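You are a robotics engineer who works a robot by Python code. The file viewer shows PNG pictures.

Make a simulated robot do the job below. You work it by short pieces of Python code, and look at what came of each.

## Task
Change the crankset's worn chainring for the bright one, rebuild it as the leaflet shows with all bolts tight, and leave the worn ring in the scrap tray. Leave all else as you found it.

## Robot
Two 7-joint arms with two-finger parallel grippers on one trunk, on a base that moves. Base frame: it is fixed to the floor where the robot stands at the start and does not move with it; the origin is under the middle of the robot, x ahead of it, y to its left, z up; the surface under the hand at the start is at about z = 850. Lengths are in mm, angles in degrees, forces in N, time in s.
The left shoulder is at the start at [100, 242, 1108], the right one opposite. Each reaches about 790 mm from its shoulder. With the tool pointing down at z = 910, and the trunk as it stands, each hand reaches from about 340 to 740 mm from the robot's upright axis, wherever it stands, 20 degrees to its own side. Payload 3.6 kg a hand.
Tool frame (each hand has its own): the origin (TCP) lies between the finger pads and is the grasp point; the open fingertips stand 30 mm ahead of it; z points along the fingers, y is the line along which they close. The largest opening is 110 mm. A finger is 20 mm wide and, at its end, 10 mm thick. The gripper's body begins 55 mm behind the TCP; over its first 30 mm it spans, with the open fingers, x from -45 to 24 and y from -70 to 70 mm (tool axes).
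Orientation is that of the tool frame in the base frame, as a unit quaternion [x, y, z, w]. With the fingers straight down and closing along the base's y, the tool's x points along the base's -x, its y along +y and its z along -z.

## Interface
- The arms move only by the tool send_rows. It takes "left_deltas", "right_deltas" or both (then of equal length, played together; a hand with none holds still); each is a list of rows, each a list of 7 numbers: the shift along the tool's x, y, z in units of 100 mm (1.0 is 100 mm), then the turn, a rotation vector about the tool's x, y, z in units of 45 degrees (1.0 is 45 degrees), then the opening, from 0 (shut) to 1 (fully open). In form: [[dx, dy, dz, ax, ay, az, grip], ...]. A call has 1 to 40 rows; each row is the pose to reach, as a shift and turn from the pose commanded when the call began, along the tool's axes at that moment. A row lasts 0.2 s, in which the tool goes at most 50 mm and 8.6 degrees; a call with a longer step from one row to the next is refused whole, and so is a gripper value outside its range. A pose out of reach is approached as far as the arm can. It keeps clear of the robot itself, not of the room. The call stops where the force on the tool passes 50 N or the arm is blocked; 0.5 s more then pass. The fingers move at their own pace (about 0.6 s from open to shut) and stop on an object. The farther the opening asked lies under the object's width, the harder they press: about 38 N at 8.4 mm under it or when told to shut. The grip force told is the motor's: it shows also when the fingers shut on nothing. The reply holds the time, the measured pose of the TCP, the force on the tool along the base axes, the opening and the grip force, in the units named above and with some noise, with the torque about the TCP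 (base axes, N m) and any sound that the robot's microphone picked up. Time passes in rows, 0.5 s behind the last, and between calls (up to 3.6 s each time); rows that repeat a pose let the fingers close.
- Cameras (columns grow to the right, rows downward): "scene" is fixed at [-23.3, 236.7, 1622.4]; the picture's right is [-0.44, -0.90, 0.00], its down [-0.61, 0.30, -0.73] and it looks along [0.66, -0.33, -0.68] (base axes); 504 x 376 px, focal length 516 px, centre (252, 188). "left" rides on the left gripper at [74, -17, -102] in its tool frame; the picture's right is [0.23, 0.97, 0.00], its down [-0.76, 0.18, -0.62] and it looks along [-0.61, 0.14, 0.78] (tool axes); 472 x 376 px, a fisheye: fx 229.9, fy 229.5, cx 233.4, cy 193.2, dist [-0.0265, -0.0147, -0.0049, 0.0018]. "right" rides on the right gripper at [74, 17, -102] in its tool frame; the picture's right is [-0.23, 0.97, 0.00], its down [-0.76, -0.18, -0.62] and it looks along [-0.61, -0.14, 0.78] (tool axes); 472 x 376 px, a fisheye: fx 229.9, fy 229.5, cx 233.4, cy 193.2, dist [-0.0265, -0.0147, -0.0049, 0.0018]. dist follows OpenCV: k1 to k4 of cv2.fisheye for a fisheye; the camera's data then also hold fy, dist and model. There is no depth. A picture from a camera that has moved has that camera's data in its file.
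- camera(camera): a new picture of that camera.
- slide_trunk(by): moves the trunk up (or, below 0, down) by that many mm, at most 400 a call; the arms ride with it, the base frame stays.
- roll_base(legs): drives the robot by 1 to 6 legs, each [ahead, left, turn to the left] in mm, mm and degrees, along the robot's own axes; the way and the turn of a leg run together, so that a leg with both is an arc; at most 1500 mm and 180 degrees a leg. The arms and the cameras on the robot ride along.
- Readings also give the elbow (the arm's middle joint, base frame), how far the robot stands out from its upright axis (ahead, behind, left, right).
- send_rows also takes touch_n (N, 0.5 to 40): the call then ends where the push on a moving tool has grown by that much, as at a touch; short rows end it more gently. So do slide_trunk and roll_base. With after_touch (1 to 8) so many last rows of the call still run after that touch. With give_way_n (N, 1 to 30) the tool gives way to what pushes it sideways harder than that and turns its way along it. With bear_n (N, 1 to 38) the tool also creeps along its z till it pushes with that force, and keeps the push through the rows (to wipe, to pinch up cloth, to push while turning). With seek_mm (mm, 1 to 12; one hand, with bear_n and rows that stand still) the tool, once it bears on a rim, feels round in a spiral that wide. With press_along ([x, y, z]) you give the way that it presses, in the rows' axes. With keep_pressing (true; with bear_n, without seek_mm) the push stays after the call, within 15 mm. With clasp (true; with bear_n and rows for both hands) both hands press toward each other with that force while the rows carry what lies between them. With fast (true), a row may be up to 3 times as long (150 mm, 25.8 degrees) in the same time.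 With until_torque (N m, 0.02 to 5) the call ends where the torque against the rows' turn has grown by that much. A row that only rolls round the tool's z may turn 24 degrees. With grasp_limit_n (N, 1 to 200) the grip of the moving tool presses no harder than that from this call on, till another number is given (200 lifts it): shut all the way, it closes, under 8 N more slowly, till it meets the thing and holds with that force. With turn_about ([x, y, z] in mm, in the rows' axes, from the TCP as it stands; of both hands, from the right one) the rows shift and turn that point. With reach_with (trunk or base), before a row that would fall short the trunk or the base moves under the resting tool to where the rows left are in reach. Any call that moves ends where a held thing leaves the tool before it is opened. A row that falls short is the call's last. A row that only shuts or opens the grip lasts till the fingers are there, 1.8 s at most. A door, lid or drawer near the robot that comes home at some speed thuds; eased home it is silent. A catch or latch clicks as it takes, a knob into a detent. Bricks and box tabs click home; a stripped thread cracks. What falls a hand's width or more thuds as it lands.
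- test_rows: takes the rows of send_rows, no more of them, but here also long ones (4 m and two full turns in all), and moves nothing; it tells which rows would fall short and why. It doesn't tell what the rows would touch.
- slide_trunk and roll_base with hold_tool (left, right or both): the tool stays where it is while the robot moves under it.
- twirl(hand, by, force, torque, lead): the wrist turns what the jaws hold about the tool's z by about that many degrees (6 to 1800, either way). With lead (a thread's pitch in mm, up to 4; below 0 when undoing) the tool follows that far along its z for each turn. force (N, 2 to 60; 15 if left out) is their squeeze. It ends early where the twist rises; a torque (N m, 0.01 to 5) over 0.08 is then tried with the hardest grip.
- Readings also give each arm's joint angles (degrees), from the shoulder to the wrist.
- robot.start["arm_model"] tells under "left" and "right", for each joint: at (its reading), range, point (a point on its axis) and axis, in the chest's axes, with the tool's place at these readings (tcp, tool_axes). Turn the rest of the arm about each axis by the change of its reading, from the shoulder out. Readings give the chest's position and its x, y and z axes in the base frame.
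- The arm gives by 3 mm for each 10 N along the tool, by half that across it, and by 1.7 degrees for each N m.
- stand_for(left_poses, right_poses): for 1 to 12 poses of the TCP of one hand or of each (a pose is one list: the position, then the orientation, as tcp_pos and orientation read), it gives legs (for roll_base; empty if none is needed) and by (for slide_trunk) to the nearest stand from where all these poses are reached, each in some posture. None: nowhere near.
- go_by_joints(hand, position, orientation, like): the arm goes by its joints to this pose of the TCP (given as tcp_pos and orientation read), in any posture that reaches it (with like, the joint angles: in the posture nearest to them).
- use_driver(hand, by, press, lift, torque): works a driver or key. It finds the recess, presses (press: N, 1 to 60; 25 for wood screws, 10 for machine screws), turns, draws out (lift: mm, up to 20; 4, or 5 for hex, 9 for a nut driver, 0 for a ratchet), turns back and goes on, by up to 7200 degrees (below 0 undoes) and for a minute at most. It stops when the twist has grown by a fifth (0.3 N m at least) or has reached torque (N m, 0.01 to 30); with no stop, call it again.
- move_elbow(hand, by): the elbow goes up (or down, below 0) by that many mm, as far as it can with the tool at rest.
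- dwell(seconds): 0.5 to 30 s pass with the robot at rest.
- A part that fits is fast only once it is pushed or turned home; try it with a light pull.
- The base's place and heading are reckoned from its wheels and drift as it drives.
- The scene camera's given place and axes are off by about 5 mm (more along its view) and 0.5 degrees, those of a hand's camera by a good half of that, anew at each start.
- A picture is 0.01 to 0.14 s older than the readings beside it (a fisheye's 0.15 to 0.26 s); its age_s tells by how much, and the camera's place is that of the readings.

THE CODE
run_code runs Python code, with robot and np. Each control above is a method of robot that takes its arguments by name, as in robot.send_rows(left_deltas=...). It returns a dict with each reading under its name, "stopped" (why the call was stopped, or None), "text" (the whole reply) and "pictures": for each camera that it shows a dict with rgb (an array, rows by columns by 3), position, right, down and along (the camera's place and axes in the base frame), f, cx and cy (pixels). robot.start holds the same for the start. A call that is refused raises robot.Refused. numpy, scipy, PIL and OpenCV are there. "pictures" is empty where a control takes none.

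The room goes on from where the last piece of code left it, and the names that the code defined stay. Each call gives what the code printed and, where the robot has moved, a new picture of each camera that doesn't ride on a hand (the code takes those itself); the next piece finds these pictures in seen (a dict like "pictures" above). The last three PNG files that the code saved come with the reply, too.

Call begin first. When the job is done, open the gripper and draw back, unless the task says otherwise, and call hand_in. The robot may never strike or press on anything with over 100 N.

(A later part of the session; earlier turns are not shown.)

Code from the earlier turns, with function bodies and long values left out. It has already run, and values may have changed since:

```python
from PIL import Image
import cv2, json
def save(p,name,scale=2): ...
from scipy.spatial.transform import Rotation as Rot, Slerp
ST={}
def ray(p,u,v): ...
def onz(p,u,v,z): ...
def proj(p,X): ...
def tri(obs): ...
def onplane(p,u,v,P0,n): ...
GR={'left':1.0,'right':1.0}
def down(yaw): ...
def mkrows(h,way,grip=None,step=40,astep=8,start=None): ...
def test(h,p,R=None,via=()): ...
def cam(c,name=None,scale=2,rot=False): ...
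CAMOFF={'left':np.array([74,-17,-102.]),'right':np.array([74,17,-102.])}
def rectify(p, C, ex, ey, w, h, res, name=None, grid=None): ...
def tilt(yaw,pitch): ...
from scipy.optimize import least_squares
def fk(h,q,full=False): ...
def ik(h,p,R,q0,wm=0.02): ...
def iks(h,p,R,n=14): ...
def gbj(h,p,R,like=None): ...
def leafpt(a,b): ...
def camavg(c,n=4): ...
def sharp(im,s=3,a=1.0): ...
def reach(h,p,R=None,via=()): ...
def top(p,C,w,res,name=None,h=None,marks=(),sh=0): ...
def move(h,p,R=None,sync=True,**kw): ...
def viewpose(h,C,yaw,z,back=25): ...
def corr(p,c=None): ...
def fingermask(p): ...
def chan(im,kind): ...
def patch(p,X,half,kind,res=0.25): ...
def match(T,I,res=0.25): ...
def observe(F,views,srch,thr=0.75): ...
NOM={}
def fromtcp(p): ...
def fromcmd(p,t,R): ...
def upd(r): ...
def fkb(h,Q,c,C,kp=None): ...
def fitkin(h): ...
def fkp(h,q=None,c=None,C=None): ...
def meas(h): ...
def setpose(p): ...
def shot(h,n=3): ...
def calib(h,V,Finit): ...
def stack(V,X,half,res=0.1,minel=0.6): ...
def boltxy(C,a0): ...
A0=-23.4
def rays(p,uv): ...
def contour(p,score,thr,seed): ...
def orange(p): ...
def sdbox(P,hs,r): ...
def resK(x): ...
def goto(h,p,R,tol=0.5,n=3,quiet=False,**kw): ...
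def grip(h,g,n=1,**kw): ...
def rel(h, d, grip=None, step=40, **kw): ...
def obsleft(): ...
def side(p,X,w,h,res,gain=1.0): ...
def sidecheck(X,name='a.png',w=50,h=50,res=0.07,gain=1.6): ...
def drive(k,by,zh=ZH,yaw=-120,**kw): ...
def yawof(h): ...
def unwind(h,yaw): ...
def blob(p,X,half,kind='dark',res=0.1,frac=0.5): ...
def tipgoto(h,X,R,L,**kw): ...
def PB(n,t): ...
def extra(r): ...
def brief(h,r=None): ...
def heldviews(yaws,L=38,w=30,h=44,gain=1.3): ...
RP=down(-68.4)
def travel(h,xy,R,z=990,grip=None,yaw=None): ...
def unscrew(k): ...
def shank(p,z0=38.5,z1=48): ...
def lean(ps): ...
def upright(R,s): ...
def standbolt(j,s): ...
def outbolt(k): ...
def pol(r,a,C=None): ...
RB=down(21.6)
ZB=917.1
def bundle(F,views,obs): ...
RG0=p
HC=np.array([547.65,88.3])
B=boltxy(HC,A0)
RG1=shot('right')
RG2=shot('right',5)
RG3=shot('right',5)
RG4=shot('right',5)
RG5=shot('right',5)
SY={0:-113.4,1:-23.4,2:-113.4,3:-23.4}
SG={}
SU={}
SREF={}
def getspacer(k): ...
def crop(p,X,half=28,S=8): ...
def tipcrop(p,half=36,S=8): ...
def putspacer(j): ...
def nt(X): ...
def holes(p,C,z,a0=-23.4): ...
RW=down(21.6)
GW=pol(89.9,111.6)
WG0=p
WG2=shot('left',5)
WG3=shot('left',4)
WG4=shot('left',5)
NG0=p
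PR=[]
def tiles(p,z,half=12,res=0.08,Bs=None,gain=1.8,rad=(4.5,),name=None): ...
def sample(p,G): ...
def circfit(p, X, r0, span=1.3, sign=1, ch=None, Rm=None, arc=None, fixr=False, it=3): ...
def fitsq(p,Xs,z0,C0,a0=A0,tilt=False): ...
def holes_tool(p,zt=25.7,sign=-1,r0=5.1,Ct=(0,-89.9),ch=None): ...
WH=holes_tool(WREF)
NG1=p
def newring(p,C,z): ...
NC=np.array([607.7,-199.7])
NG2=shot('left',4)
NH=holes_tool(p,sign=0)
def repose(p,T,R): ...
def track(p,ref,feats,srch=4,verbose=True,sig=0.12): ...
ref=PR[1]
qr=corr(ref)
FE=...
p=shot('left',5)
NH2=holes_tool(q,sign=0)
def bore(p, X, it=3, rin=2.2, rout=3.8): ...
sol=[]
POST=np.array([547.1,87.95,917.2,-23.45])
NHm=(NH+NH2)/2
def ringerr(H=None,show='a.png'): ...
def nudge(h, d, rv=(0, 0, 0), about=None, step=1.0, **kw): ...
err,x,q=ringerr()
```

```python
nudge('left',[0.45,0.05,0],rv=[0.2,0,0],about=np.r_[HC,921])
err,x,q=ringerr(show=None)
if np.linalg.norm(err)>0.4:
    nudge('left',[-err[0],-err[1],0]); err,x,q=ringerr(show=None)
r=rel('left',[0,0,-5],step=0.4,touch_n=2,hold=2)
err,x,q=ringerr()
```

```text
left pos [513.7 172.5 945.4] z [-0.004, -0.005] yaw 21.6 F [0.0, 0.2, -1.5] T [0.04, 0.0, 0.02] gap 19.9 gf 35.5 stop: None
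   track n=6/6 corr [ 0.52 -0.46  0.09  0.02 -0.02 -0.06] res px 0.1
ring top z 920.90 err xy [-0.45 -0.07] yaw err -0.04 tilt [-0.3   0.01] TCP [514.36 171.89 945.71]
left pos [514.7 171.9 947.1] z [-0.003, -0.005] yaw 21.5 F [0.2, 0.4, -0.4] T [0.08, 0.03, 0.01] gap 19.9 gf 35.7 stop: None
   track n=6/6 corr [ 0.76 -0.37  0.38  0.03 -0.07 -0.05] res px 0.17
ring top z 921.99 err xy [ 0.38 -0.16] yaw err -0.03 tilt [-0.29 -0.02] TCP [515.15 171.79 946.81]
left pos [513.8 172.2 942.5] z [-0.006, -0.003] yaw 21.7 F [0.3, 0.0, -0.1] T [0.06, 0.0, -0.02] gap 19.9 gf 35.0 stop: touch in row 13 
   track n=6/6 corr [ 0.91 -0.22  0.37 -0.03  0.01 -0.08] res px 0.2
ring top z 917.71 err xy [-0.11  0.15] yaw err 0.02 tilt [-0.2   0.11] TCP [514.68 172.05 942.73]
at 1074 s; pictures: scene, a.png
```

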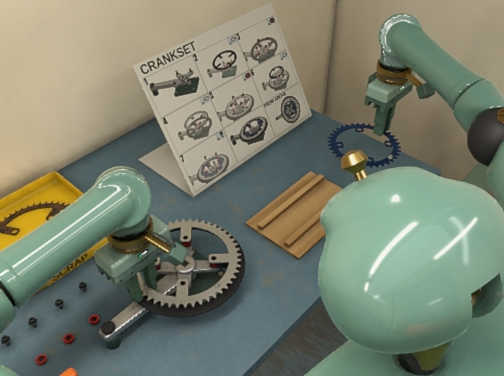

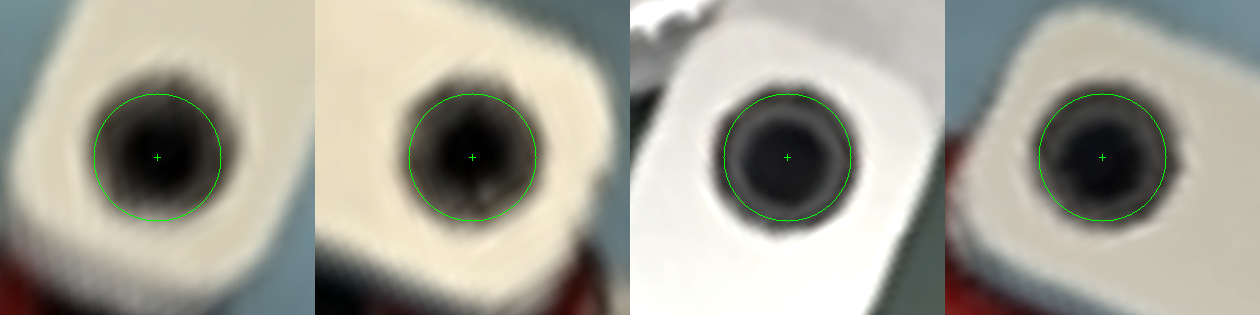

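```python
r=rel('left',[0,0,-9],step=0.5,touch_n=3.5)
err,x,q=ringerr(); save(q,'b.png',2.5)
```

```text
left pos [514.5 171.8 940.7] z [-0.008, -0.002] yaw 21.6 F [-2.3, 1.0, -1.0] T [0.08, 0.1, 0.02] gap 19.9 gf 35.8 stop: touch in row 5 (
   track n=6/6 corr [ 0.71 -0.24  0.37 -0.07  0.03 -0.01] res px 0.24
ring top z 915.72 err xy [ 0.15 -0.15] yaw err -0.03 tilt [-0.11  0.28] TCP [515.1  171.75 940.96]
at 1076 s; pictures: scene, a.png, b.png
```

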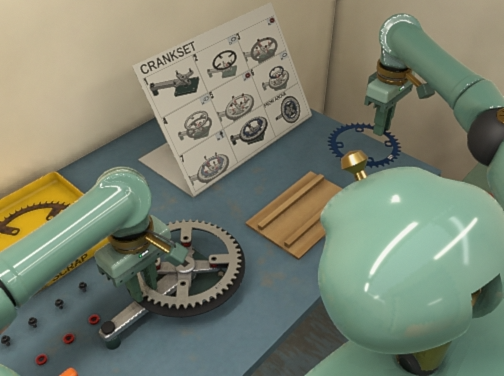

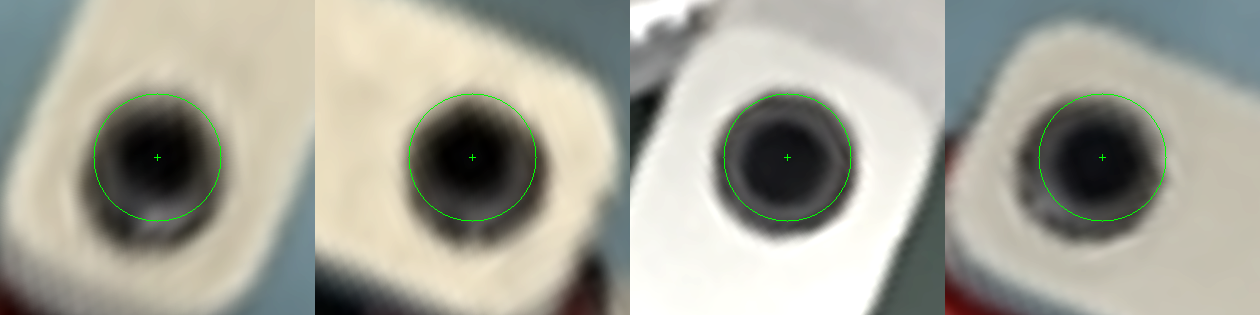

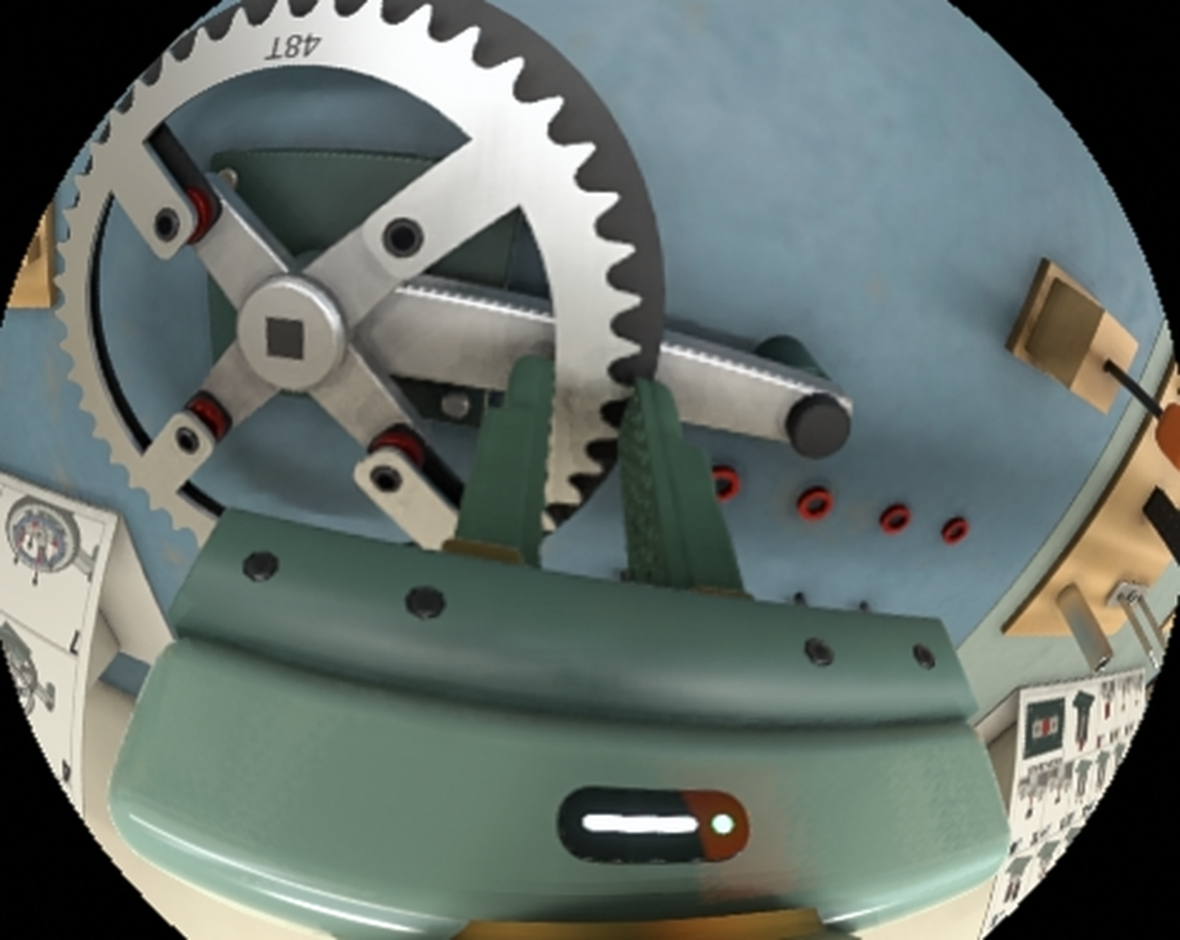

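```python
r=rel('left',[-0.35,0.15,-3],step=0.5,touch_n=6)
err,x,q=ringerr(show=None)
F_=np.array(ST['left_wrist_force']); 
r=rel('left',[np.clip(F_[0]*0.13,-.5,.5),np.clip(F_[1]*0.13,-.5,.5),909.7-x[2]],step=0.5,touch_n=6)
err,x,q=ringerr(); brief('left')
```

```text
left pos [514.7 172.1 939. ] z [-0.005, -0.004] yaw 21.5 F [-1.7, 0.6, 0.6] T [0.06, 0.01, -0.02] gap 19.9 gf 35.9 stop: None
   track n=6/6 corr [ 0.44 -0.15  0.08 -0.06  0.1  -0.03] res px 0.45
ring top z 914.04 err xy [ 0.01 -0.09] yaw err -0.11 tilt [-0.28  0.19] TCP [515.04 171.92 938.98]
left pos [513.8 171.8 935. ] z [-0.0, -0.007] yaw 21.5 F [-0.8, 1.2, 2.4] T [0.0, -0.08, 0.02] gap 19.9 gf 35.5 stop: None
   track n=5/6 corr [ 1.01  0.08  0.45 -0.09  0.07  0.01] res px 0.14
ring top z 911.13 err xy [ 0.13 -0.09] yaw err 0.01 tilt [-0.52 -0.11] TCP [514.89 171.97 935.56]
left pos [513.8 171.8 934.9] z [-0.001, -0.007] yaw 21.6 F [-1.8, -0.3, 2.8] T [-0.06, -0.11, 0.01] gap 19.9 gf 35.7 stop: None
at 1080 s; pictures: scene, a.png
```

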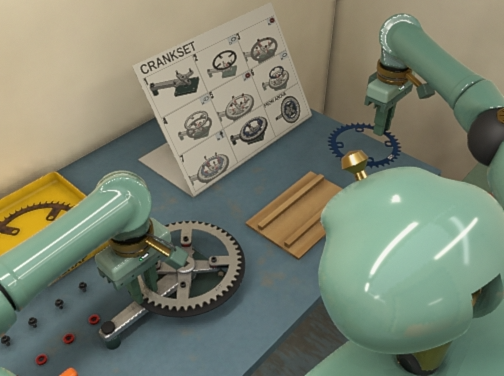

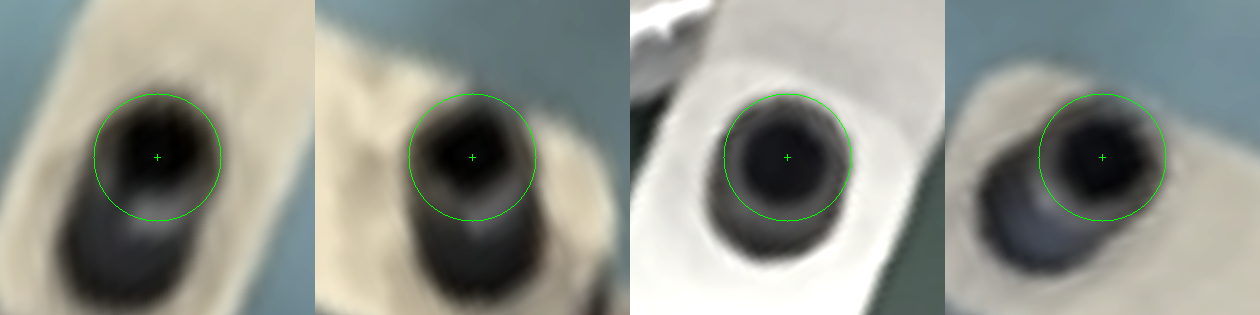

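```python
grip('left',0.3,3)
rel('left',[0,0,11],step=2,touch_n=4)
p=shot('left',5); save(p,'a.png',2.5)
q=track(p,ref,FE); q0=track(WG0,ref,FE)
Image.fromarray(np.vstack([tiles(q0,910.5,16,0.1,Bs=boltxy(POST,POST[3]),gain=2,rad=(5.1,)),tiles(q,910.5,16,0.1,Bs=boltxy(POST,POST[3]),gain=1.2,rad=(5.1,))])).save('b.png'); NEW1=q
```

```text
left pos [515.2 171.7 933.7] z [-0.007, -0.003] yaw 21.6 F [0.0, 0.3, -0.5] T [0.01, 0.04, 0.0] gap 33.2 gf 0.1 stop: None
left pos [514.2 172.1 944.9] z [-0.007, -0.004] yaw 21.6 F [0.1, -0.5, 0.9] T [0.04, 0.0, 0.02] gap 33.2 gf 0.0 stop: None
   track n=6/6 corr [ 0.48 -0.09 -0.25  0.01  0.02  0.05] res px 0.13
   track n=6/6 corr [ 0.95  0.3   0.39 -0.03 -0.09 -0.03] res px 0.13
at 1083 s; pictures: scene, a.png, b.png
```

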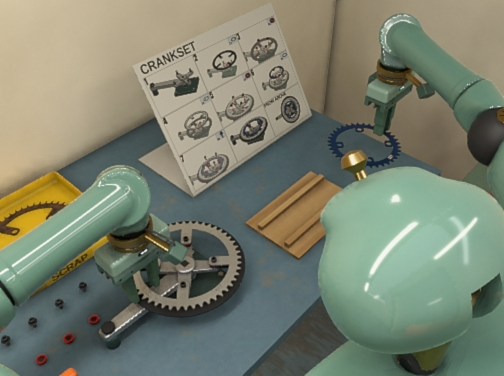

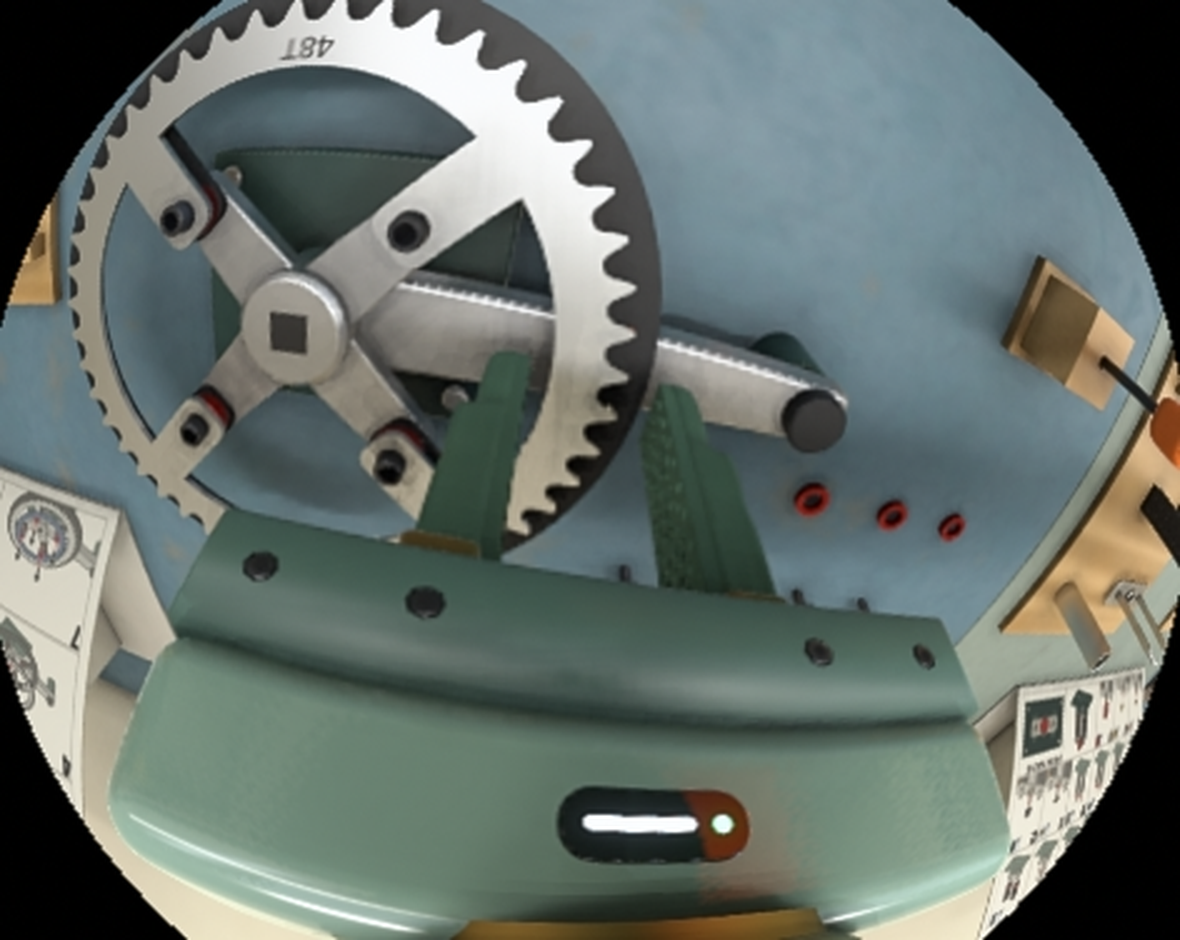

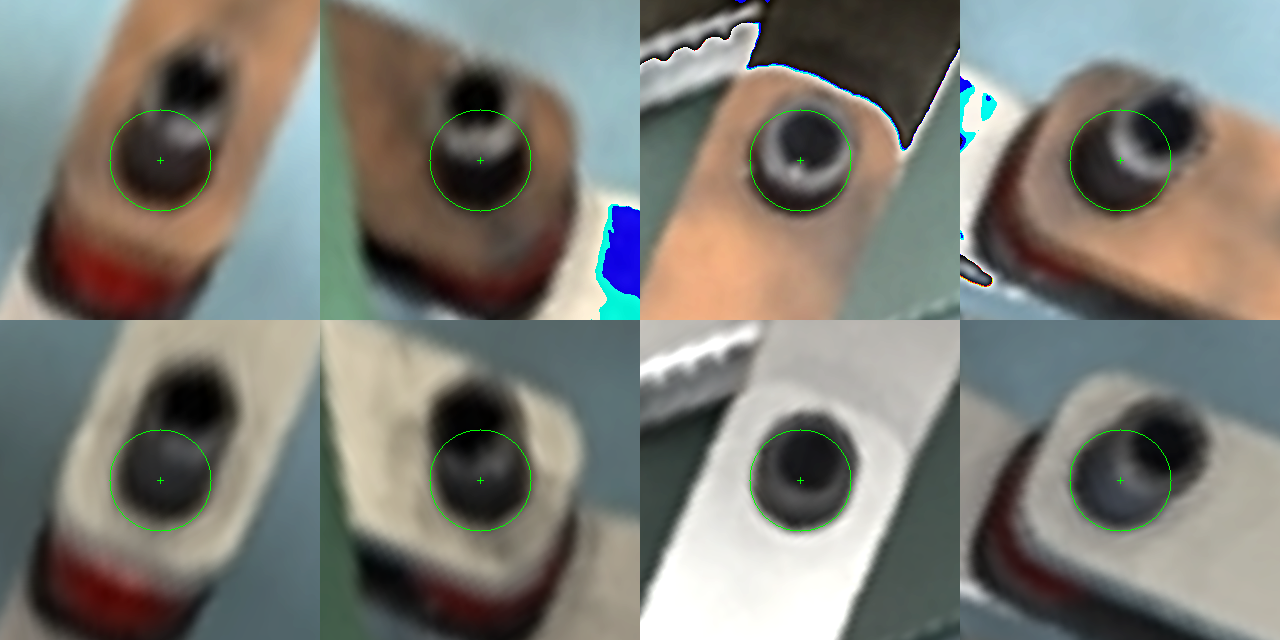

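```python
def toolpatch(p,c,half,fn,res=0.1):
    xs=np.arange(-half,half+1e-6,res); L=np.array(c,float)+xs[None,:,None]*np.array([1.,0,0])+xs[:,None,None]*np.array([0,1.,0])
    G=p['T']+p['R'].apply(L.reshape(-1,3)).reshape(L.shape); return fn(sample(p,G)).astype(np.float32)
redness=lambda im: np.clip((im[...,0]-np.maximum(im[...,1],im[...,2]))/(im[...,0]+15),0.3,0.6)
def spacer_xy(p,zt,show=False):
    # fit the outline of a 18 x 5 mm cylinder (top face at tool z=zt) to the red outline ahead of and behind the fingers
    T,R=p['T'],p['R']; Rm=R.as_matrix(); ch=[-1,0.6,0.6]
    far=circfit(p,T+R.apply([0,0,zt]),9,2.0,1,ch=ch,Rm=Rm,arc=np.arange(130,231,10.),fixr=True)[0]
    near=circfit(p,T+R.apply([0,0,zt+5]),9,2.0,1,ch=ch,Rm=Rm,arc=np.arange(-50,51,10.),fixr=True)[0]
    a,b=R.inv().apply(far-T)[:2],R.inv().apply(near-T)[:2]
    return (a+b)/2,a,b
SREFXY={}
for k in range(4):
    zt=SG[k]['T'][2]-914.6; c,a,b=spacer_xy(SU[k],zt); SREFXY[k]=(c,zt); print(k,SG[k]['T'],round(zt,2),c,a,b,'post',(SG[k]['T']+SG[k]['R'].apply([*c,zt]))[:2]-B[k])
SPW={}
for j in range(4):
    p=SREF[j]; zt=p['T'][2]-855.1; c,a,b=spacer_xy(p,zt); SPW[j]=(p['T']+p['R'].apply([*c,zt]))[:2]; print(j,zt,c,a,b,SPW[j])
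def pickspacer(j):
    travel('left',SPW[j],RP,z=965,grip=0.25,yaw=-68)
    goto('left',[*SPW[j],888],RP,step=20,tol=0.8,quiet=True)
    goto('left',[*SPW[j],881.7],RP,step=2,tol=0.6,touch_n=3)
    grip('left',0.0,2,grasp_limit_n=15)
    p=shot('left',3); zt=(p['T'][2]+meas('left')[0][2])/2-855.1
    rel('left',[0,0,25],step=5,quiet=True)
    p=shot('left',4); c,a,b=spacer_xy(p,zt); print('zt',zt,'in hand',c,a,b,'gap',ST['left_finger_gap'])
    return c,zt,p
c,zt,p=pickspacer(0); Image.fromarray(np.hstack([tipcrop(p,25),tipcrop(SU[3],25)])).save('a.png')
```

```text
0 [595.07  67.18 941.35] 26.75 [-0.29  0.13] [0.81 0.59] [-1.38 -0.33] post [-0.17 -0.88]
1 [567.41 136.13 942.05] 27.45 [-0.08  0.25] [1.07 0.65] [-1.23 -0.15] post [-0.74  0.13]
2 [499.65 108.81 941.  ] 26.4 [-0.56  0.6 ] [0.41 0.55] [-1.54  0.66] post [-0.09 -0.92]
3 [526.19  40.49 941.18] 26.58 [-0.69  0.61] [0.56 0.56] [-1.94  0.66] post [0.14 0.33]
0 25.698376458675966 [0.34 0.55] [1.58 0.56] [-0.89  0.53] [541.29 262.88]
1 25.4386118955058 [0.   0.22] [1.21 0.15] [-1.21  0.29] [523.29 309.36]
2 25.623706436681005 [1.42 0.51] [2.62 0.51] [0.22 0.5 ] [503.8  357.09]
3 25.244025765176502 [-0.95  0.43] [0.36 0.41] [-2.27  0.46] [485.8  401.65]
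left pos [541.6 262.5 881.8] z [-0.001, 0.001] yaw -68.3 F [-0.3, -0.1, 0.4] T [-0.01, -0.01, -0.01] gap 27.2 gf 0.0 stop: None
left pos [541.5 262.8 882.4] z [0.002, 0.007] yaw -68.4 F [1.0, -0.1, 2.0] T [-0.02, -0.01, 0.0] gap 16.0 gf 13.9 stop: None
zt 27.284327457929408 in hand [-0.16  0.34] [0.95 0.39] [-1.27  0.3 ] gap 16.0
at 1094 s; pictures: scene, a.png
```

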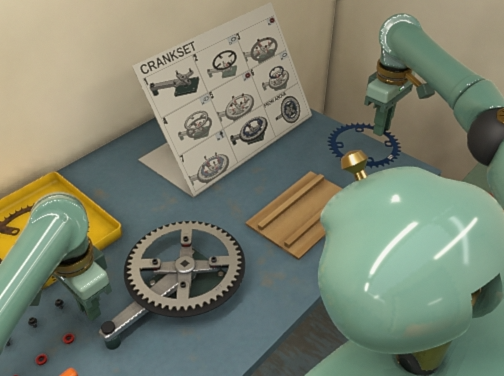

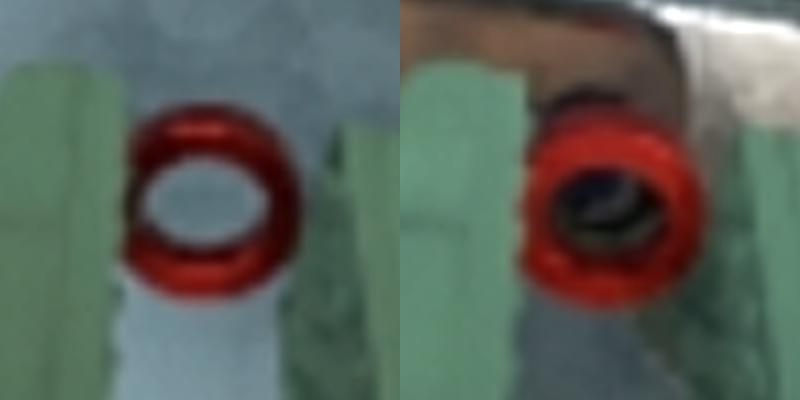

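```python
HUBF=[(np.r_[HC,905.3],11,'g')]
def sperr(k,c,zt):
    p=shot('left',3); q=track(p,SG[k],HUBF,verbose=False,sig=0.1)
    cr,zr=SREFXY[k]; post=SG[k]['T']+SG[k]['R'].apply([cr[0],0,zr]); X=q['T']+q['R'].apply([c[0],0,zt+5])
    err=(X-post)[:2]; print('   spacer bottom z %.2f'%X[2],'err',err,'corr',q['T']-p['T']); return err,X[2],q
def setspacer(k,c,zt):
    R=down(SY[k]); cr,zr=SREFXY[k]; post=SG[k]['T']+SG[k]['R'].apply([cr[0],0,zr])
    t=post-R.apply([c[0],0,0]); z0=916.5+2.0+5+zt
    travel('left',t,R,z=970,yaw=SY[k])
    goto('left',[t[0],t[1],z0+1],R,step=10,tol=0.8,n=1,quiet=True)
    for i in range(5):
        err,zb,q=sperr(k,c,zt)
        if np.linalg.norm(err)<0.35: break
        rel('left',[-err[0],-err[1],np.clip(918.5-zb,-1.5,1.5)],quiet=True)
    r=rel('left',[0,0,-(zb-908.8)],step=0.6,touch_n=4)
    err,zb,q=sperr(k,c,zt)
    return zb,q
zb,q=setspacer(3,c,zt); Image.fromarray(np.hstack([tipcrop(q,25),tipcrop(SG[3],25)])).save('a.png')
```

```text
spacer bottom z 919.09 err [-0.16  0.19] corr [-0.36 -0.28 -0.29]
left pos [526.3  40.6 943.1] z [-0.002, 0.001] yaw -23.4 F [-0.6, -0.1, -0.1] T [-0.01, 0.02, -0.01] gap 16.0 gf 14.2 stop: None
   spacer bottom z 910.56 err [-0.87  0.29] corr [-0.28 -0.02 -0.19]
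at 1103 s; pictures: scene, a.png
```

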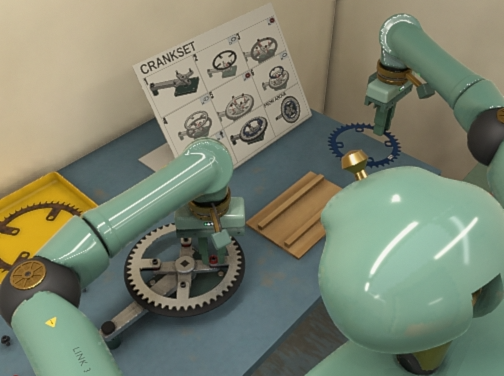

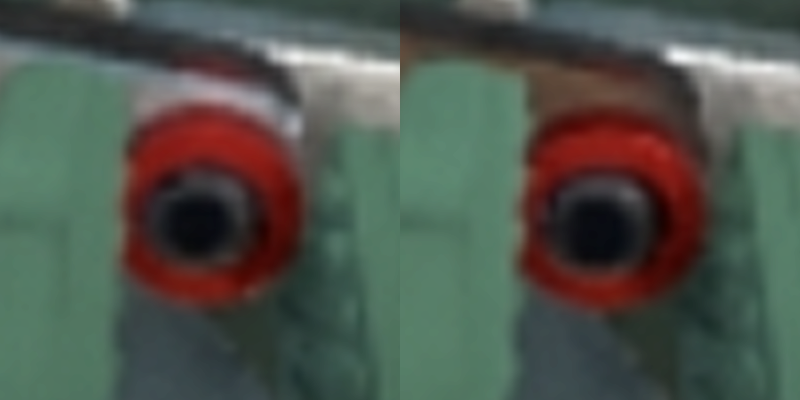

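```python
def finishspacer(zb):
    if zb>909.9: rel('left',[0,0,-(zb-909.0)],step=0.5,touch_n=3)
    grip('left',0.25,2)
    p=shot('left',3); rel('left',[0,0,25],step=6,quiet=True); return p
pf={}
pf[3]=finishspacer(zb)
c,zt,p=pickspacer(1); assert 15<ST['left_finger_gap']<17
zb,q=setspacer(0,c,zt)
if zb<912.5: pf[0]=finishspacer(zb)
Image.fromarray(np.hstack([tipcrop(pf[3],25),tipcrop(q,25),tipcrop(SG[0],25)])).save('a.png')
```

```text
left pos [526.5  40.3 943.3] z [-0.003, 0.001] yaw -23.5 F [-1.7, -0.1, 1.1] T [-0.01, 0.05, 0.01] gap 16.0 gf 14.0 stop: touch in row 4 (
left pos [526.3  40.9 941.9] z [-0.004, 0.0] yaw -23.4 F [0.1, -0.6, -0.4] T [0.0, 0.01, 0.02] gap 26.9 gf 0.0 stop: None
left pos [523.2 309.2 882.6] z [0.006, -0.004] yaw -68.2 F [-0.3, -0.4, -1.0] T [-0.04, -0.03, 0.0] gap 26.9 gf 0.0 stop: None
left pos [522.5 309.4 882.4] z [0.005, -0.004] yaw -68.2 F [0.1, -0.1, 1.9] T [0.01, 0.02, 0.03] gap 15.6 gf 13.6 stop: None
zt 27.439520888574293 in hand [0.56 0.32] [1.69 0.4 ] [-0.58  0.24] gap 15.6
   spacer bottom z 920.16 err [ 0.07 -2.  ] corr [ 0.28 -1.03  0.12]
   spacer bottom z 918.21 err [0.48 0.14] corr [ 0.12 -0.61  0.13]
   spacer bottom z 918.24 err [0.49 0.05] corr [ 0.11 -0.69  0.15]
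   spacer bottom z 918.60 err [-0.89 -0.12] corr [-0.03 -1.82  0.3 ]
   spacer bottom z 918.94 err [-0.08 -0.32] corr [-0.08 -1.72  0.32]
left pos [594.9  67.5 948.2] z [0.0, 0.002] yaw -113.2 F [0.2, 1.0, 1.3] T [0.03, 0.03, 0.01] gap 15.6 gf 13.9 stop: touch in row 7 (
   spacer bottom z 915.96 err [ 0.19 -0.4 ] corr [ 0.39 -1.67  0.12]
at 1130 s; pictures: scene, a.png
```

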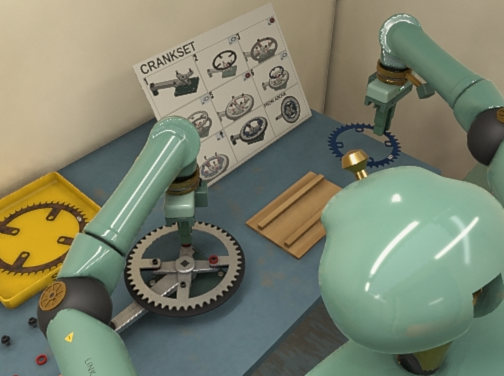

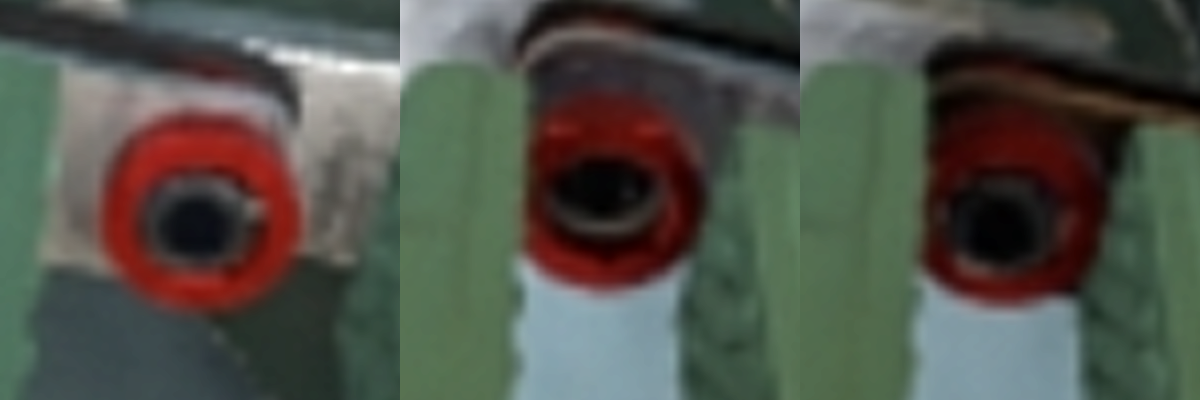

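```python
r=rel('left',[0.0,0.7,0.3],hold=1)
r=rel('left',[0,0,-7],step=0.5,touch_n=4)
err,zb,q=sperr(0,c,zt)
Image.fromarray(np.hstack([tipcrop(q,25),tipcrop(SG[0],25)])).save('a.png')
```

```text
left pos [594.6  67.6 948.5] z [0.001, -0.0] yaw -113.2 F [0.8, -0.4, -0.1] T [0.02, -0.02, -0.02] gap 15.6 gf 14.1 stop: None
left pos [594.2  68.8 942.8] z [0.003, 0.0] yaw -113.1 F [-0.3, -0.2, 0.0] T [-0.01, 0.04, -0.02] gap 15.6 gf 13.6 stop: None
   spacer bottom z 910.50 err [-0.58  0.93] corr [ 0.09 -1.42  0.25]
at 1134 s; pictures: scene, a.png
```

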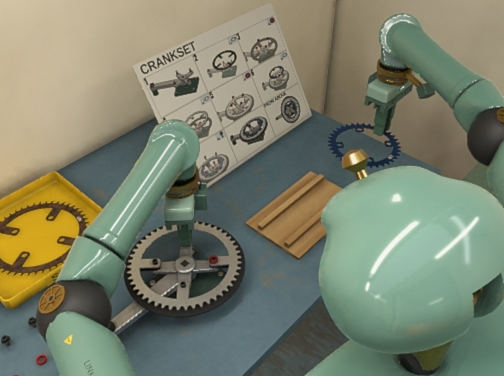

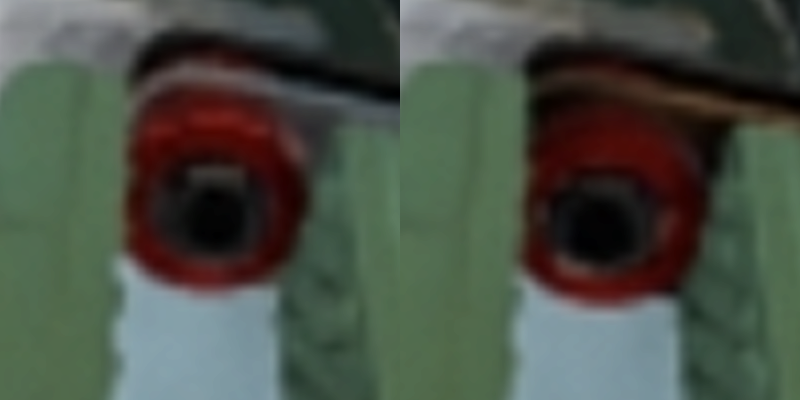

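```python
pf[0]=finishspacer(zb)
c,zt,p=pickspacer(2); assert 15<ST['left_finger_gap']<17
zb,q=setspacer(1,c,zt)
if zb<912.5: pf[1]=finishspacer(zb)
Image.fromarray(np.hstack([tipcrop(pf[0],25),tipcrop(q,25),tipcrop(SG[1],25)])).save('a.png')
```

```text
left pos [594.3  68.5 942.5] z [0.0, -0.001] yaw -113.2 F [-0.4, 0.3, -0.6] T [0.02, 0.0, -0.03] gap 15.6 gf 13.7 stop: touch in row 3 (
left pos [594.2  68.5 942. ] z [-0.001, 0.001] yaw -113.1 F [0.8, -0.3, 0.8] T [-0.02, 0.0, 0.01] gap 28.0 gf 0.0 stop: None
left pos [504.5 357.5 881.6] z [0.002, -0.003] yaw -68.4 F [-0.3, -0.3, -0.5] T [0.02, -0.01, -0.01] gap 28.0 gf 0.0 stop: None
left pos [504.2 357.3 882.1] z [-0.001, -0.004] yaw -68.4 F [-1.1, -0.6, -0.1] T [-0.01, -0.01, -0.03] gap 15.9 gf 14.0 stop: None
zt 26.954491031509974 in hand [1.46 0.42] [2.4  0.45] [0.52 0.39] gap 15.9
   spacer bottom z 919.69 err [-0.5 -0.8] corr [-0.64 -1.13  0.07]
   spacer bottom z 917.73 err [-0.12  0.3 ] corr [-0.43 -0.8   0.09]
left pos [568.8 136.5 941.6] z [0.003, 0.002] yaw -23.4 F [0.5, -0.8, 1.7] T [0.0, -0.02, 0.0] gap 16.1 gf 13.9 stop: None
   spacer bottom z 909.81 err [-0.47  0.29] corr [-0.89 -0.99  0.03]
left pos [568.5 136.9 941.3] z [0.002, 0.003] yaw -23.4 F [-0.4, 0.0, 0.3] T [0.01, 0.0, -0.02] gap 26.9 gf 0.1 stop: None
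at 1161 s; pictures: scene, a.png
```

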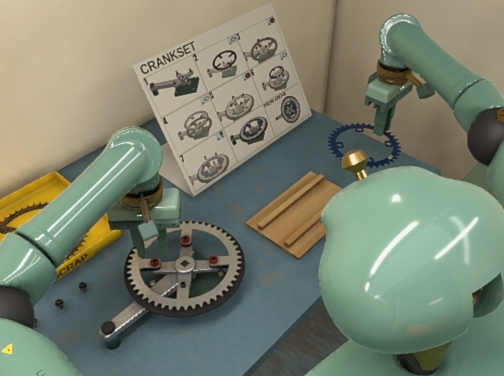

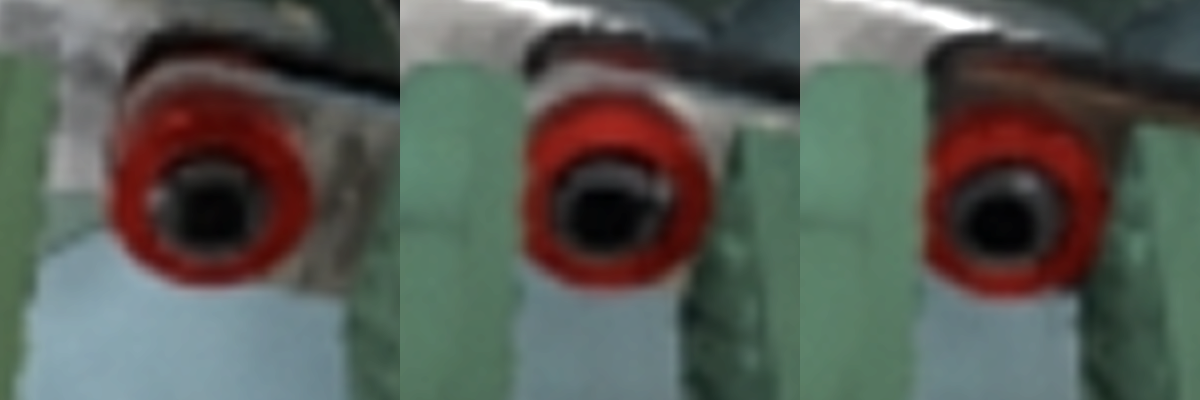

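```python
c,zt,p=pickspacer(3); assert 15<ST['left_finger_gap']<17
zb,q=setspacer(2,c,zt)
Image.fromarray(np.hstack([tipcrop(q,25),tipcrop(SG[2],25)])).save('a.png')
if zb<912.5:
    pf[2]=finishspacer(zb)
    tp,R=viewpose('left',HC,-68,975,48)
    travel('left',tp,R,z=975); move('left',tp,R,grip=1.0,quiet=True,hold=2)
    p=shot('left',5); U4=p
    top(corr(p),[*HC,914],230,0.2,'b.png',sh=4)
```

```text
left pos [485.8 401.1 880.6] z [-0.005, 0.002] yaw -68.2 F [1.1, -0.9, -1.0] T [-0.02, -0.05, -0.04] gap 26.9 gf 0.1 stop: None
left pos [486.3 401.1 880.9] z [-0.007, 0.0] yaw -68.1 F [1.0, 0.6, 0.6] T [-0.01, 0.01, 0.01] gap 16.1 gf 14.4 stop: None
zt 25.989290803384506 in hand [1.53 0.28] [2.6  0.25] [0.47 0.31] gap 16.1
   spacer bottom z 919.49 err [0.12 0.88] corr [ 0.02 -0.11  0.07]
   spacer bottom z 919.01 err [ 0.46 -0.36] corr [-0.29  0.14 -0.16]
   spacer bottom z 918.99 err [ 0.49 -0.39] corr [-0.29  0.11 -0.13]
   spacer bottom z 918.11 err [-0.58  0.36] corr [ 0.09  0.17 -0.08]
   spacer bottom z 918.32 err [ 0.18 -0.01] corr [ 0.12 -0.19  0.15]
left pos [499.1 106.8 941. ] z [-0.0, 0.001] yaw -113.4 F [-0.1, 3.1, 2.4] T [0.13, 0.03, -0.03] gap 16.1 gf 14.8 stop: None
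   spacer bottom z 910.22 err [0.24 0.11] corr [-0.08 -0.08  0.04]
left pos [499.2 107.1 941. ] z [0.0, 0.0] yaw -113.3 F [-2.2, 1.0, 2.9] T [0.05, 0.07, 0.0] gap 16.1 gf 14.6 stop: None
left pos [499.2 107.  940.9] z [-0.002, 0.001] yaw -113.3 F [0.8, -0.6, -0.5] T [0.0, 0.0, 0.0] gap 27.0 gf 0.0 stop: None
at 1192 s; pictures: scene, a.png, b.png
```

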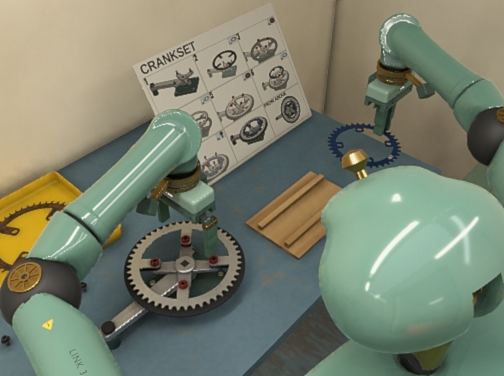

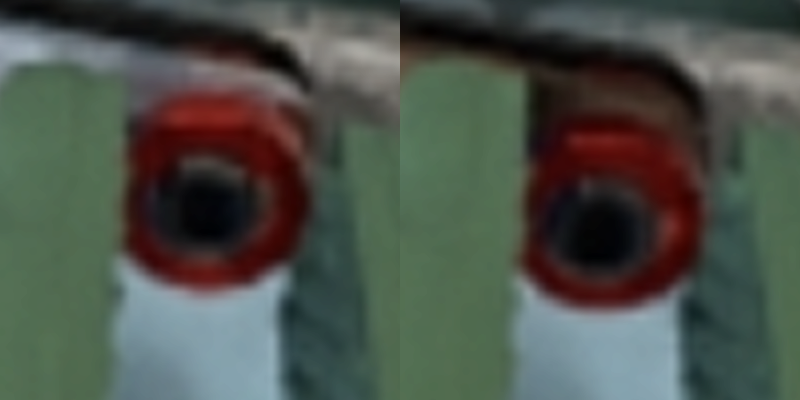

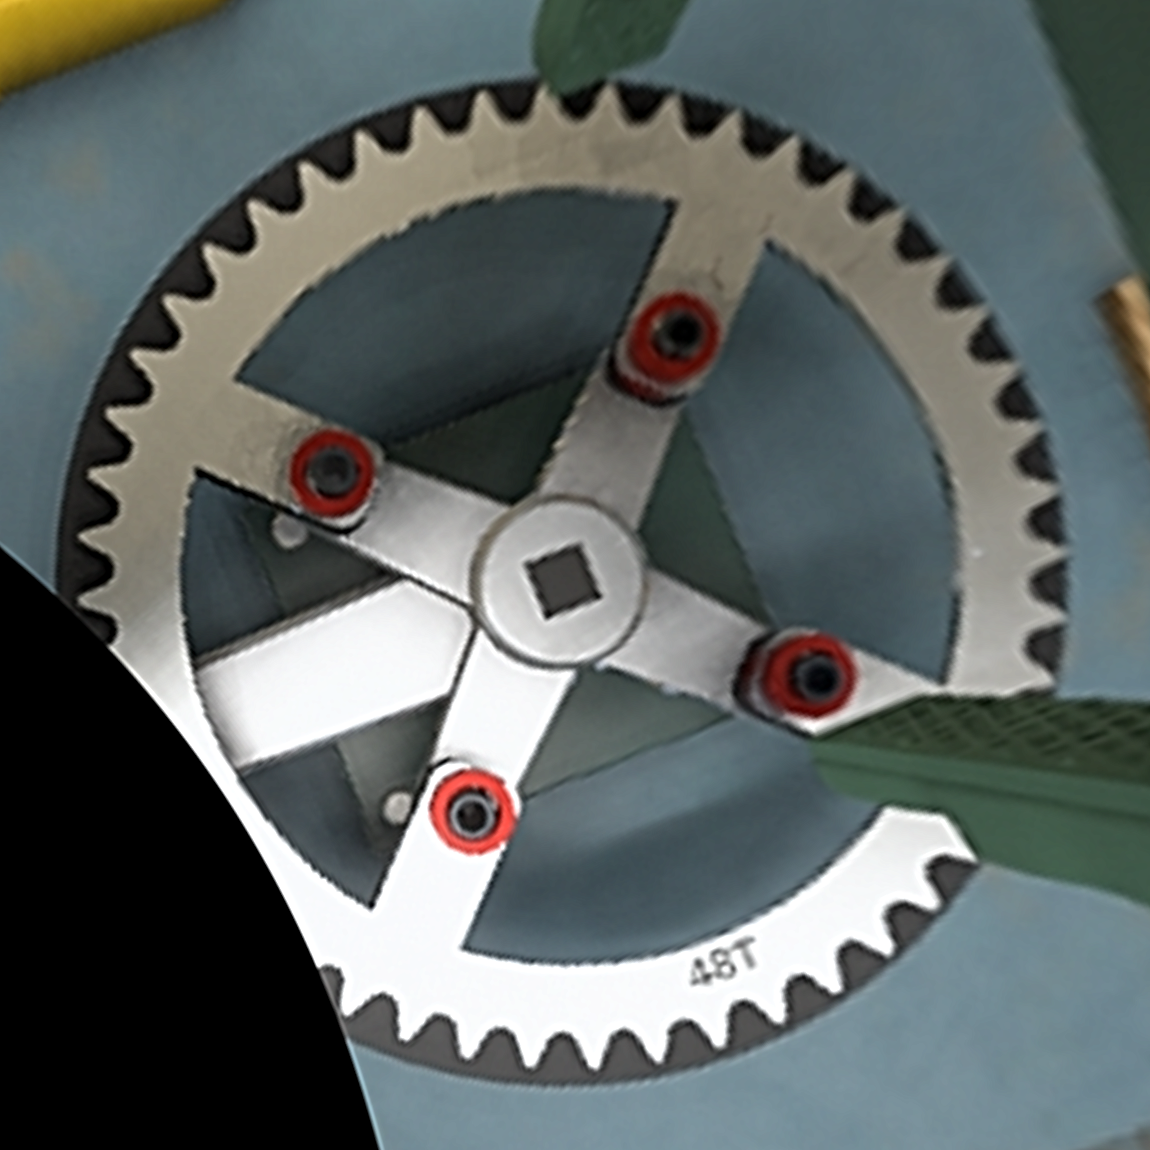

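```python
move('left',[480,330,1100],down(-68),quiet=True,via=[(meas('left')[0]+[0,0,40],down(-68))])
move('right',[*RG4['T'][:2],990],RB,step=25,quiet=True)
goto('right',[*RG4['T'][:2],958],RB,step=10,tol=0.8,n=2)
p=shot('right',5); save(p,'a.png',2.5); print(ST['right_joint angles'])
# slip in hand: compare blue patches in the tool frame with the picture taken on the posts
def inhand(p,refp):
    a=repose(p,refp['T'],refp['R']); out=[]
    for ang in(-113.4,-158.4,156.6,111.6,66.6,-135,180,135):
        X=np.r_[pol(64,ang),ZB]+(refp['T']-RG3['T']); T_,_=patch(corr(refp),X,10,'blue'); I,_=patch(corr(a),X,13,'blue'); d,s=match(T_,I); out.append((ang,None if d is None else np.round(d[:2],2).tolist(),round(float(s),2)))
    return out
print(inhand(p,RG5)); print(inhand(RG5,RG3))
qr=corr(RG4)
FB=[(np.r_[HC,905.3],13,'g'),(onz(qr,1130/2.5,290/2.5,900),13,'g'),(onz(qr,208/2.5,132/2.5,858),16,'red'),(onz(qr,328/2.5,415/2.5,858),16,'red'),(onz(qr,1013/2.5,482/2.5,870),12,'g'),(onz(qr,1072/2.5,465/2.5,870),12,'g')]
for nm,pp in(('RG2',RG2),('RG3',RG3),('RG5',RG5),('now',p)):
    q=track(pp,RG4,FB); print(nm,q['T'],np.degrees((q['R']*RB.inv()).as_rotvec()))
print('RG4',RG4['T'],np.degrees((RG4['R']*RB.inv()).as_rotvec()))
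```

```text
right pos [572.3  25.  957.5] z [0.003, 0.004] yaw 22.0 F [-0.6, 0.1, -0.8] T [0.03, -0.02, -0.02] gap 16.9 gf 37.8 stop: None
[113.6, 0.4, -98.6, 63.0, 136.3, -105.2, 72.7]
[(-113.4, [0.17, 0.52], 0.96), (-158.4, [0.26, 0.16], 0.99), (156.6, [1.1, -0.87], 0.97), (111.6, [0.11, -1.96], 0.96), (66.6, [-0.55, -1.17], 0.96), (-135, [0.09, 0.33], 1.0), (180, [0.37, -0.27], 0.97), (135, [0.78, -1.49], 0.98)]
[(-113.4, [-0.02, 0.2], 0.98), (-158.4, [0.04, 0.16], 0.99), (156.6, [0.09, 0.21], 0.99), (111.6, [0.34, -0.03], 0.97), (66.6, [0.15, -0.15], 0.99), (-135, [0.04, 0.24], 1.0), (180, [0.05, 0.18], 0.95), (135, [0.3, -0.0], 0.99)]
   track n=6/6 corr [ 0.34  0.01  0.04  0.03  0.05 -0.03] res px 0.22
RG2 [572.62  26.15 942.78] [0.   0.13 0.02]
   track n=6/6 corr [ 0.29  0.16  0.4   0.05  0.07 -0.05] res px 0.29
RG3 [572.42  25.83 942.95] [-0.01  0.02 -0.13]
   track n=6/6 corr [-0.03  0.16  0.17  0.04 -0.06 -0.05] res px 0.12
RG5 [572.97  25.69 958.23] [-0.03 -0.06 -0.15]
   track n=6/6 corr [ 0.15 -0.33 -0.7   0.04  0.   -0.04] res px 0.13
now [572.85  25.39 957.05] [ 0.29 -0.18  0.32]
RG4 [572.55  25.62 948.71] [-0.01  0.   -0.15]
at 1202 s; pictures: scene, a.png
```

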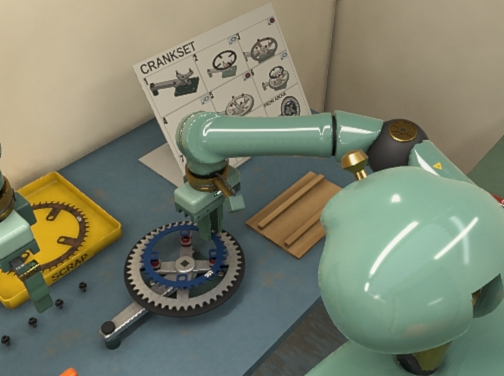

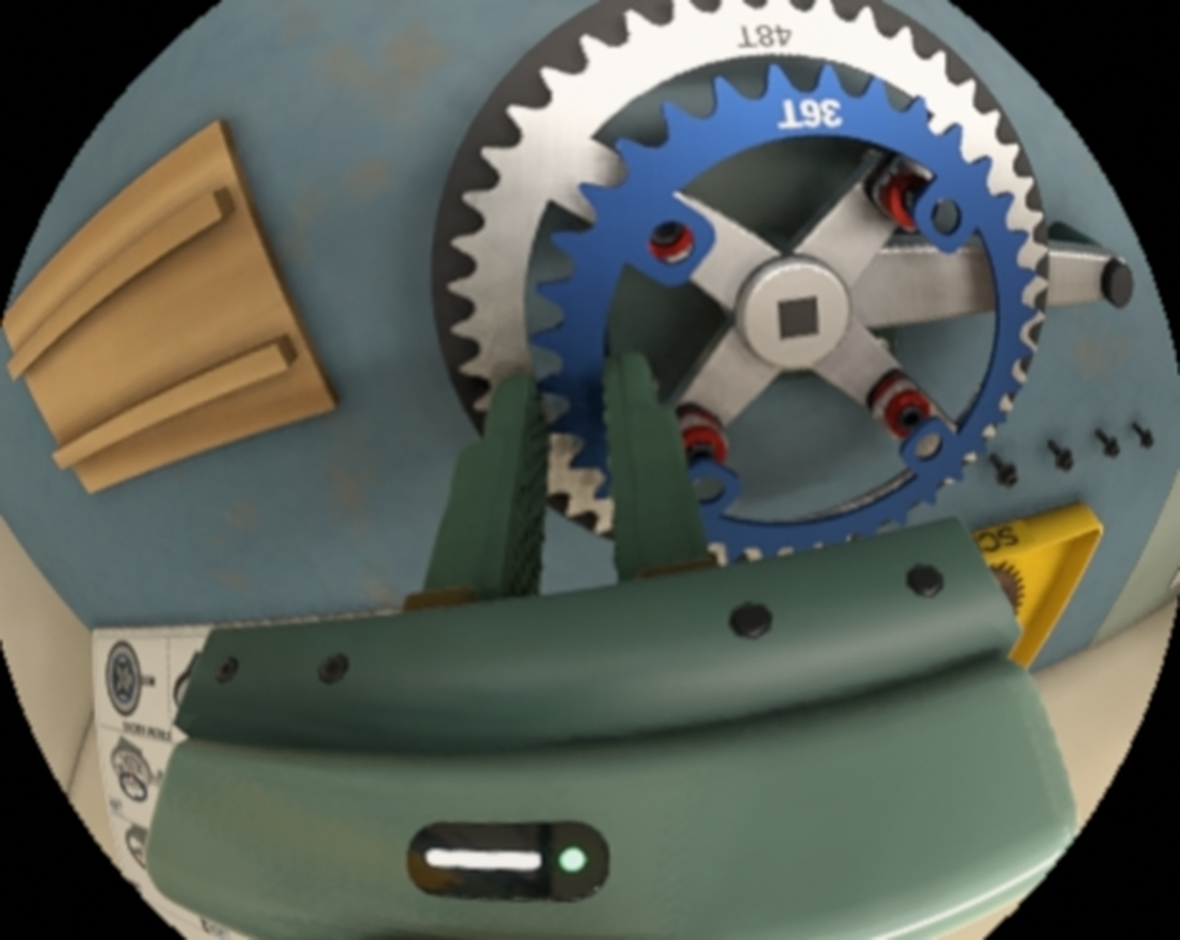

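```python
R3=track(RG3,RG4,FB,verbose=False)
BANG=(-90,-100,-113.4,-125,-135,-147,-158.4,-170,180,168,156.6,146,135,123,111.6,100,90,78,66.6,55)
C0=np.r_[HC,ZB]
def bluepose(q,x0):
    # pose of the blue ring (shift, turn in deg about its centre) relative to where it was in R3
    x=np.array(x0,float)
    for it in range(3):
        obs=[]; dR=Rot.from_rotvec(np.radians(x[3:]))
        qq=repose(q,dR.inv().apply(q['T']-C0-x[:3])+C0,dR.inv()*q['R'])
        for ang in BANG:
            X=np.r_[pol(64,ang),ZB]; T_,_=patch(corr(R3),X,7 if ang in(-90,55) else 9,'blue'); I,_=patch(corr(qq),X,(7 if ang in(-90,55) else 9)+3,'blue'); d,s=match(T_,I)
            if d is not None and s>0.88: obs.append((X,proj(corr(qq),X+d)))
        Xs=np.array([o[0] for o in obs]); uv=np.array([o[1] for o in obs]); cq=corr(q)
        s=least_squares(lambda y:(proj(cq,Rot.from_rotvec(np.radians(y[3:])).apply(Xs-C0)+C0+y[:3])-uv).ravel(),x,loss='soft_l1',f_scale=0.15); x=s.x
    return x,len(obs),np.sqrt((s.fun**2).mean())
for nm,pp in(('RG0',RG0),('RG1',RG1),('RG2',RG2),('RG4',RG4),('RG5',RG5),('now',p)):
    q=track(pp,RG4,FB,verbose=False); print(nm,bluepose(q,np.r_[q['T']-R3['T'],0,0,0] if nm not in('RG0','RG1') else np.zeros(6)))
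```

```text
RG0 (array([-0.11,  0.15, -0.38, -0.07,  0.1 ,  0.14]), 20, np.float64(0.08544543602505894))
RG1 (array([-0.07,  0.12, -0.25, -0.09,  0.17,  0.12]), 20, np.float64(0.06411151963860813))
RG2 (array([-0.08,  0.2 , -0.1 ,  0.02,  0.02,  0.2 ]), 20, np.float64(0.051676641271532195))
RG4 (array([ 0.24, -0.17,  5.66, -0.09, -0.08, -0.13]), 19, np.float64(0.21562091668024694))
RG5 (array([ 0.73, -0.08, 15.05, -0.12, -0.01, -0.16]), 20, np.float64(0.17880537313554415))
now (array([ 0.59, -0.24, 13.23, -0.73, -0.7 , -0.03]), 19, np.float64(0.24490006879736897))
at 1202 s; pictures: none, as the robot has not moved
```

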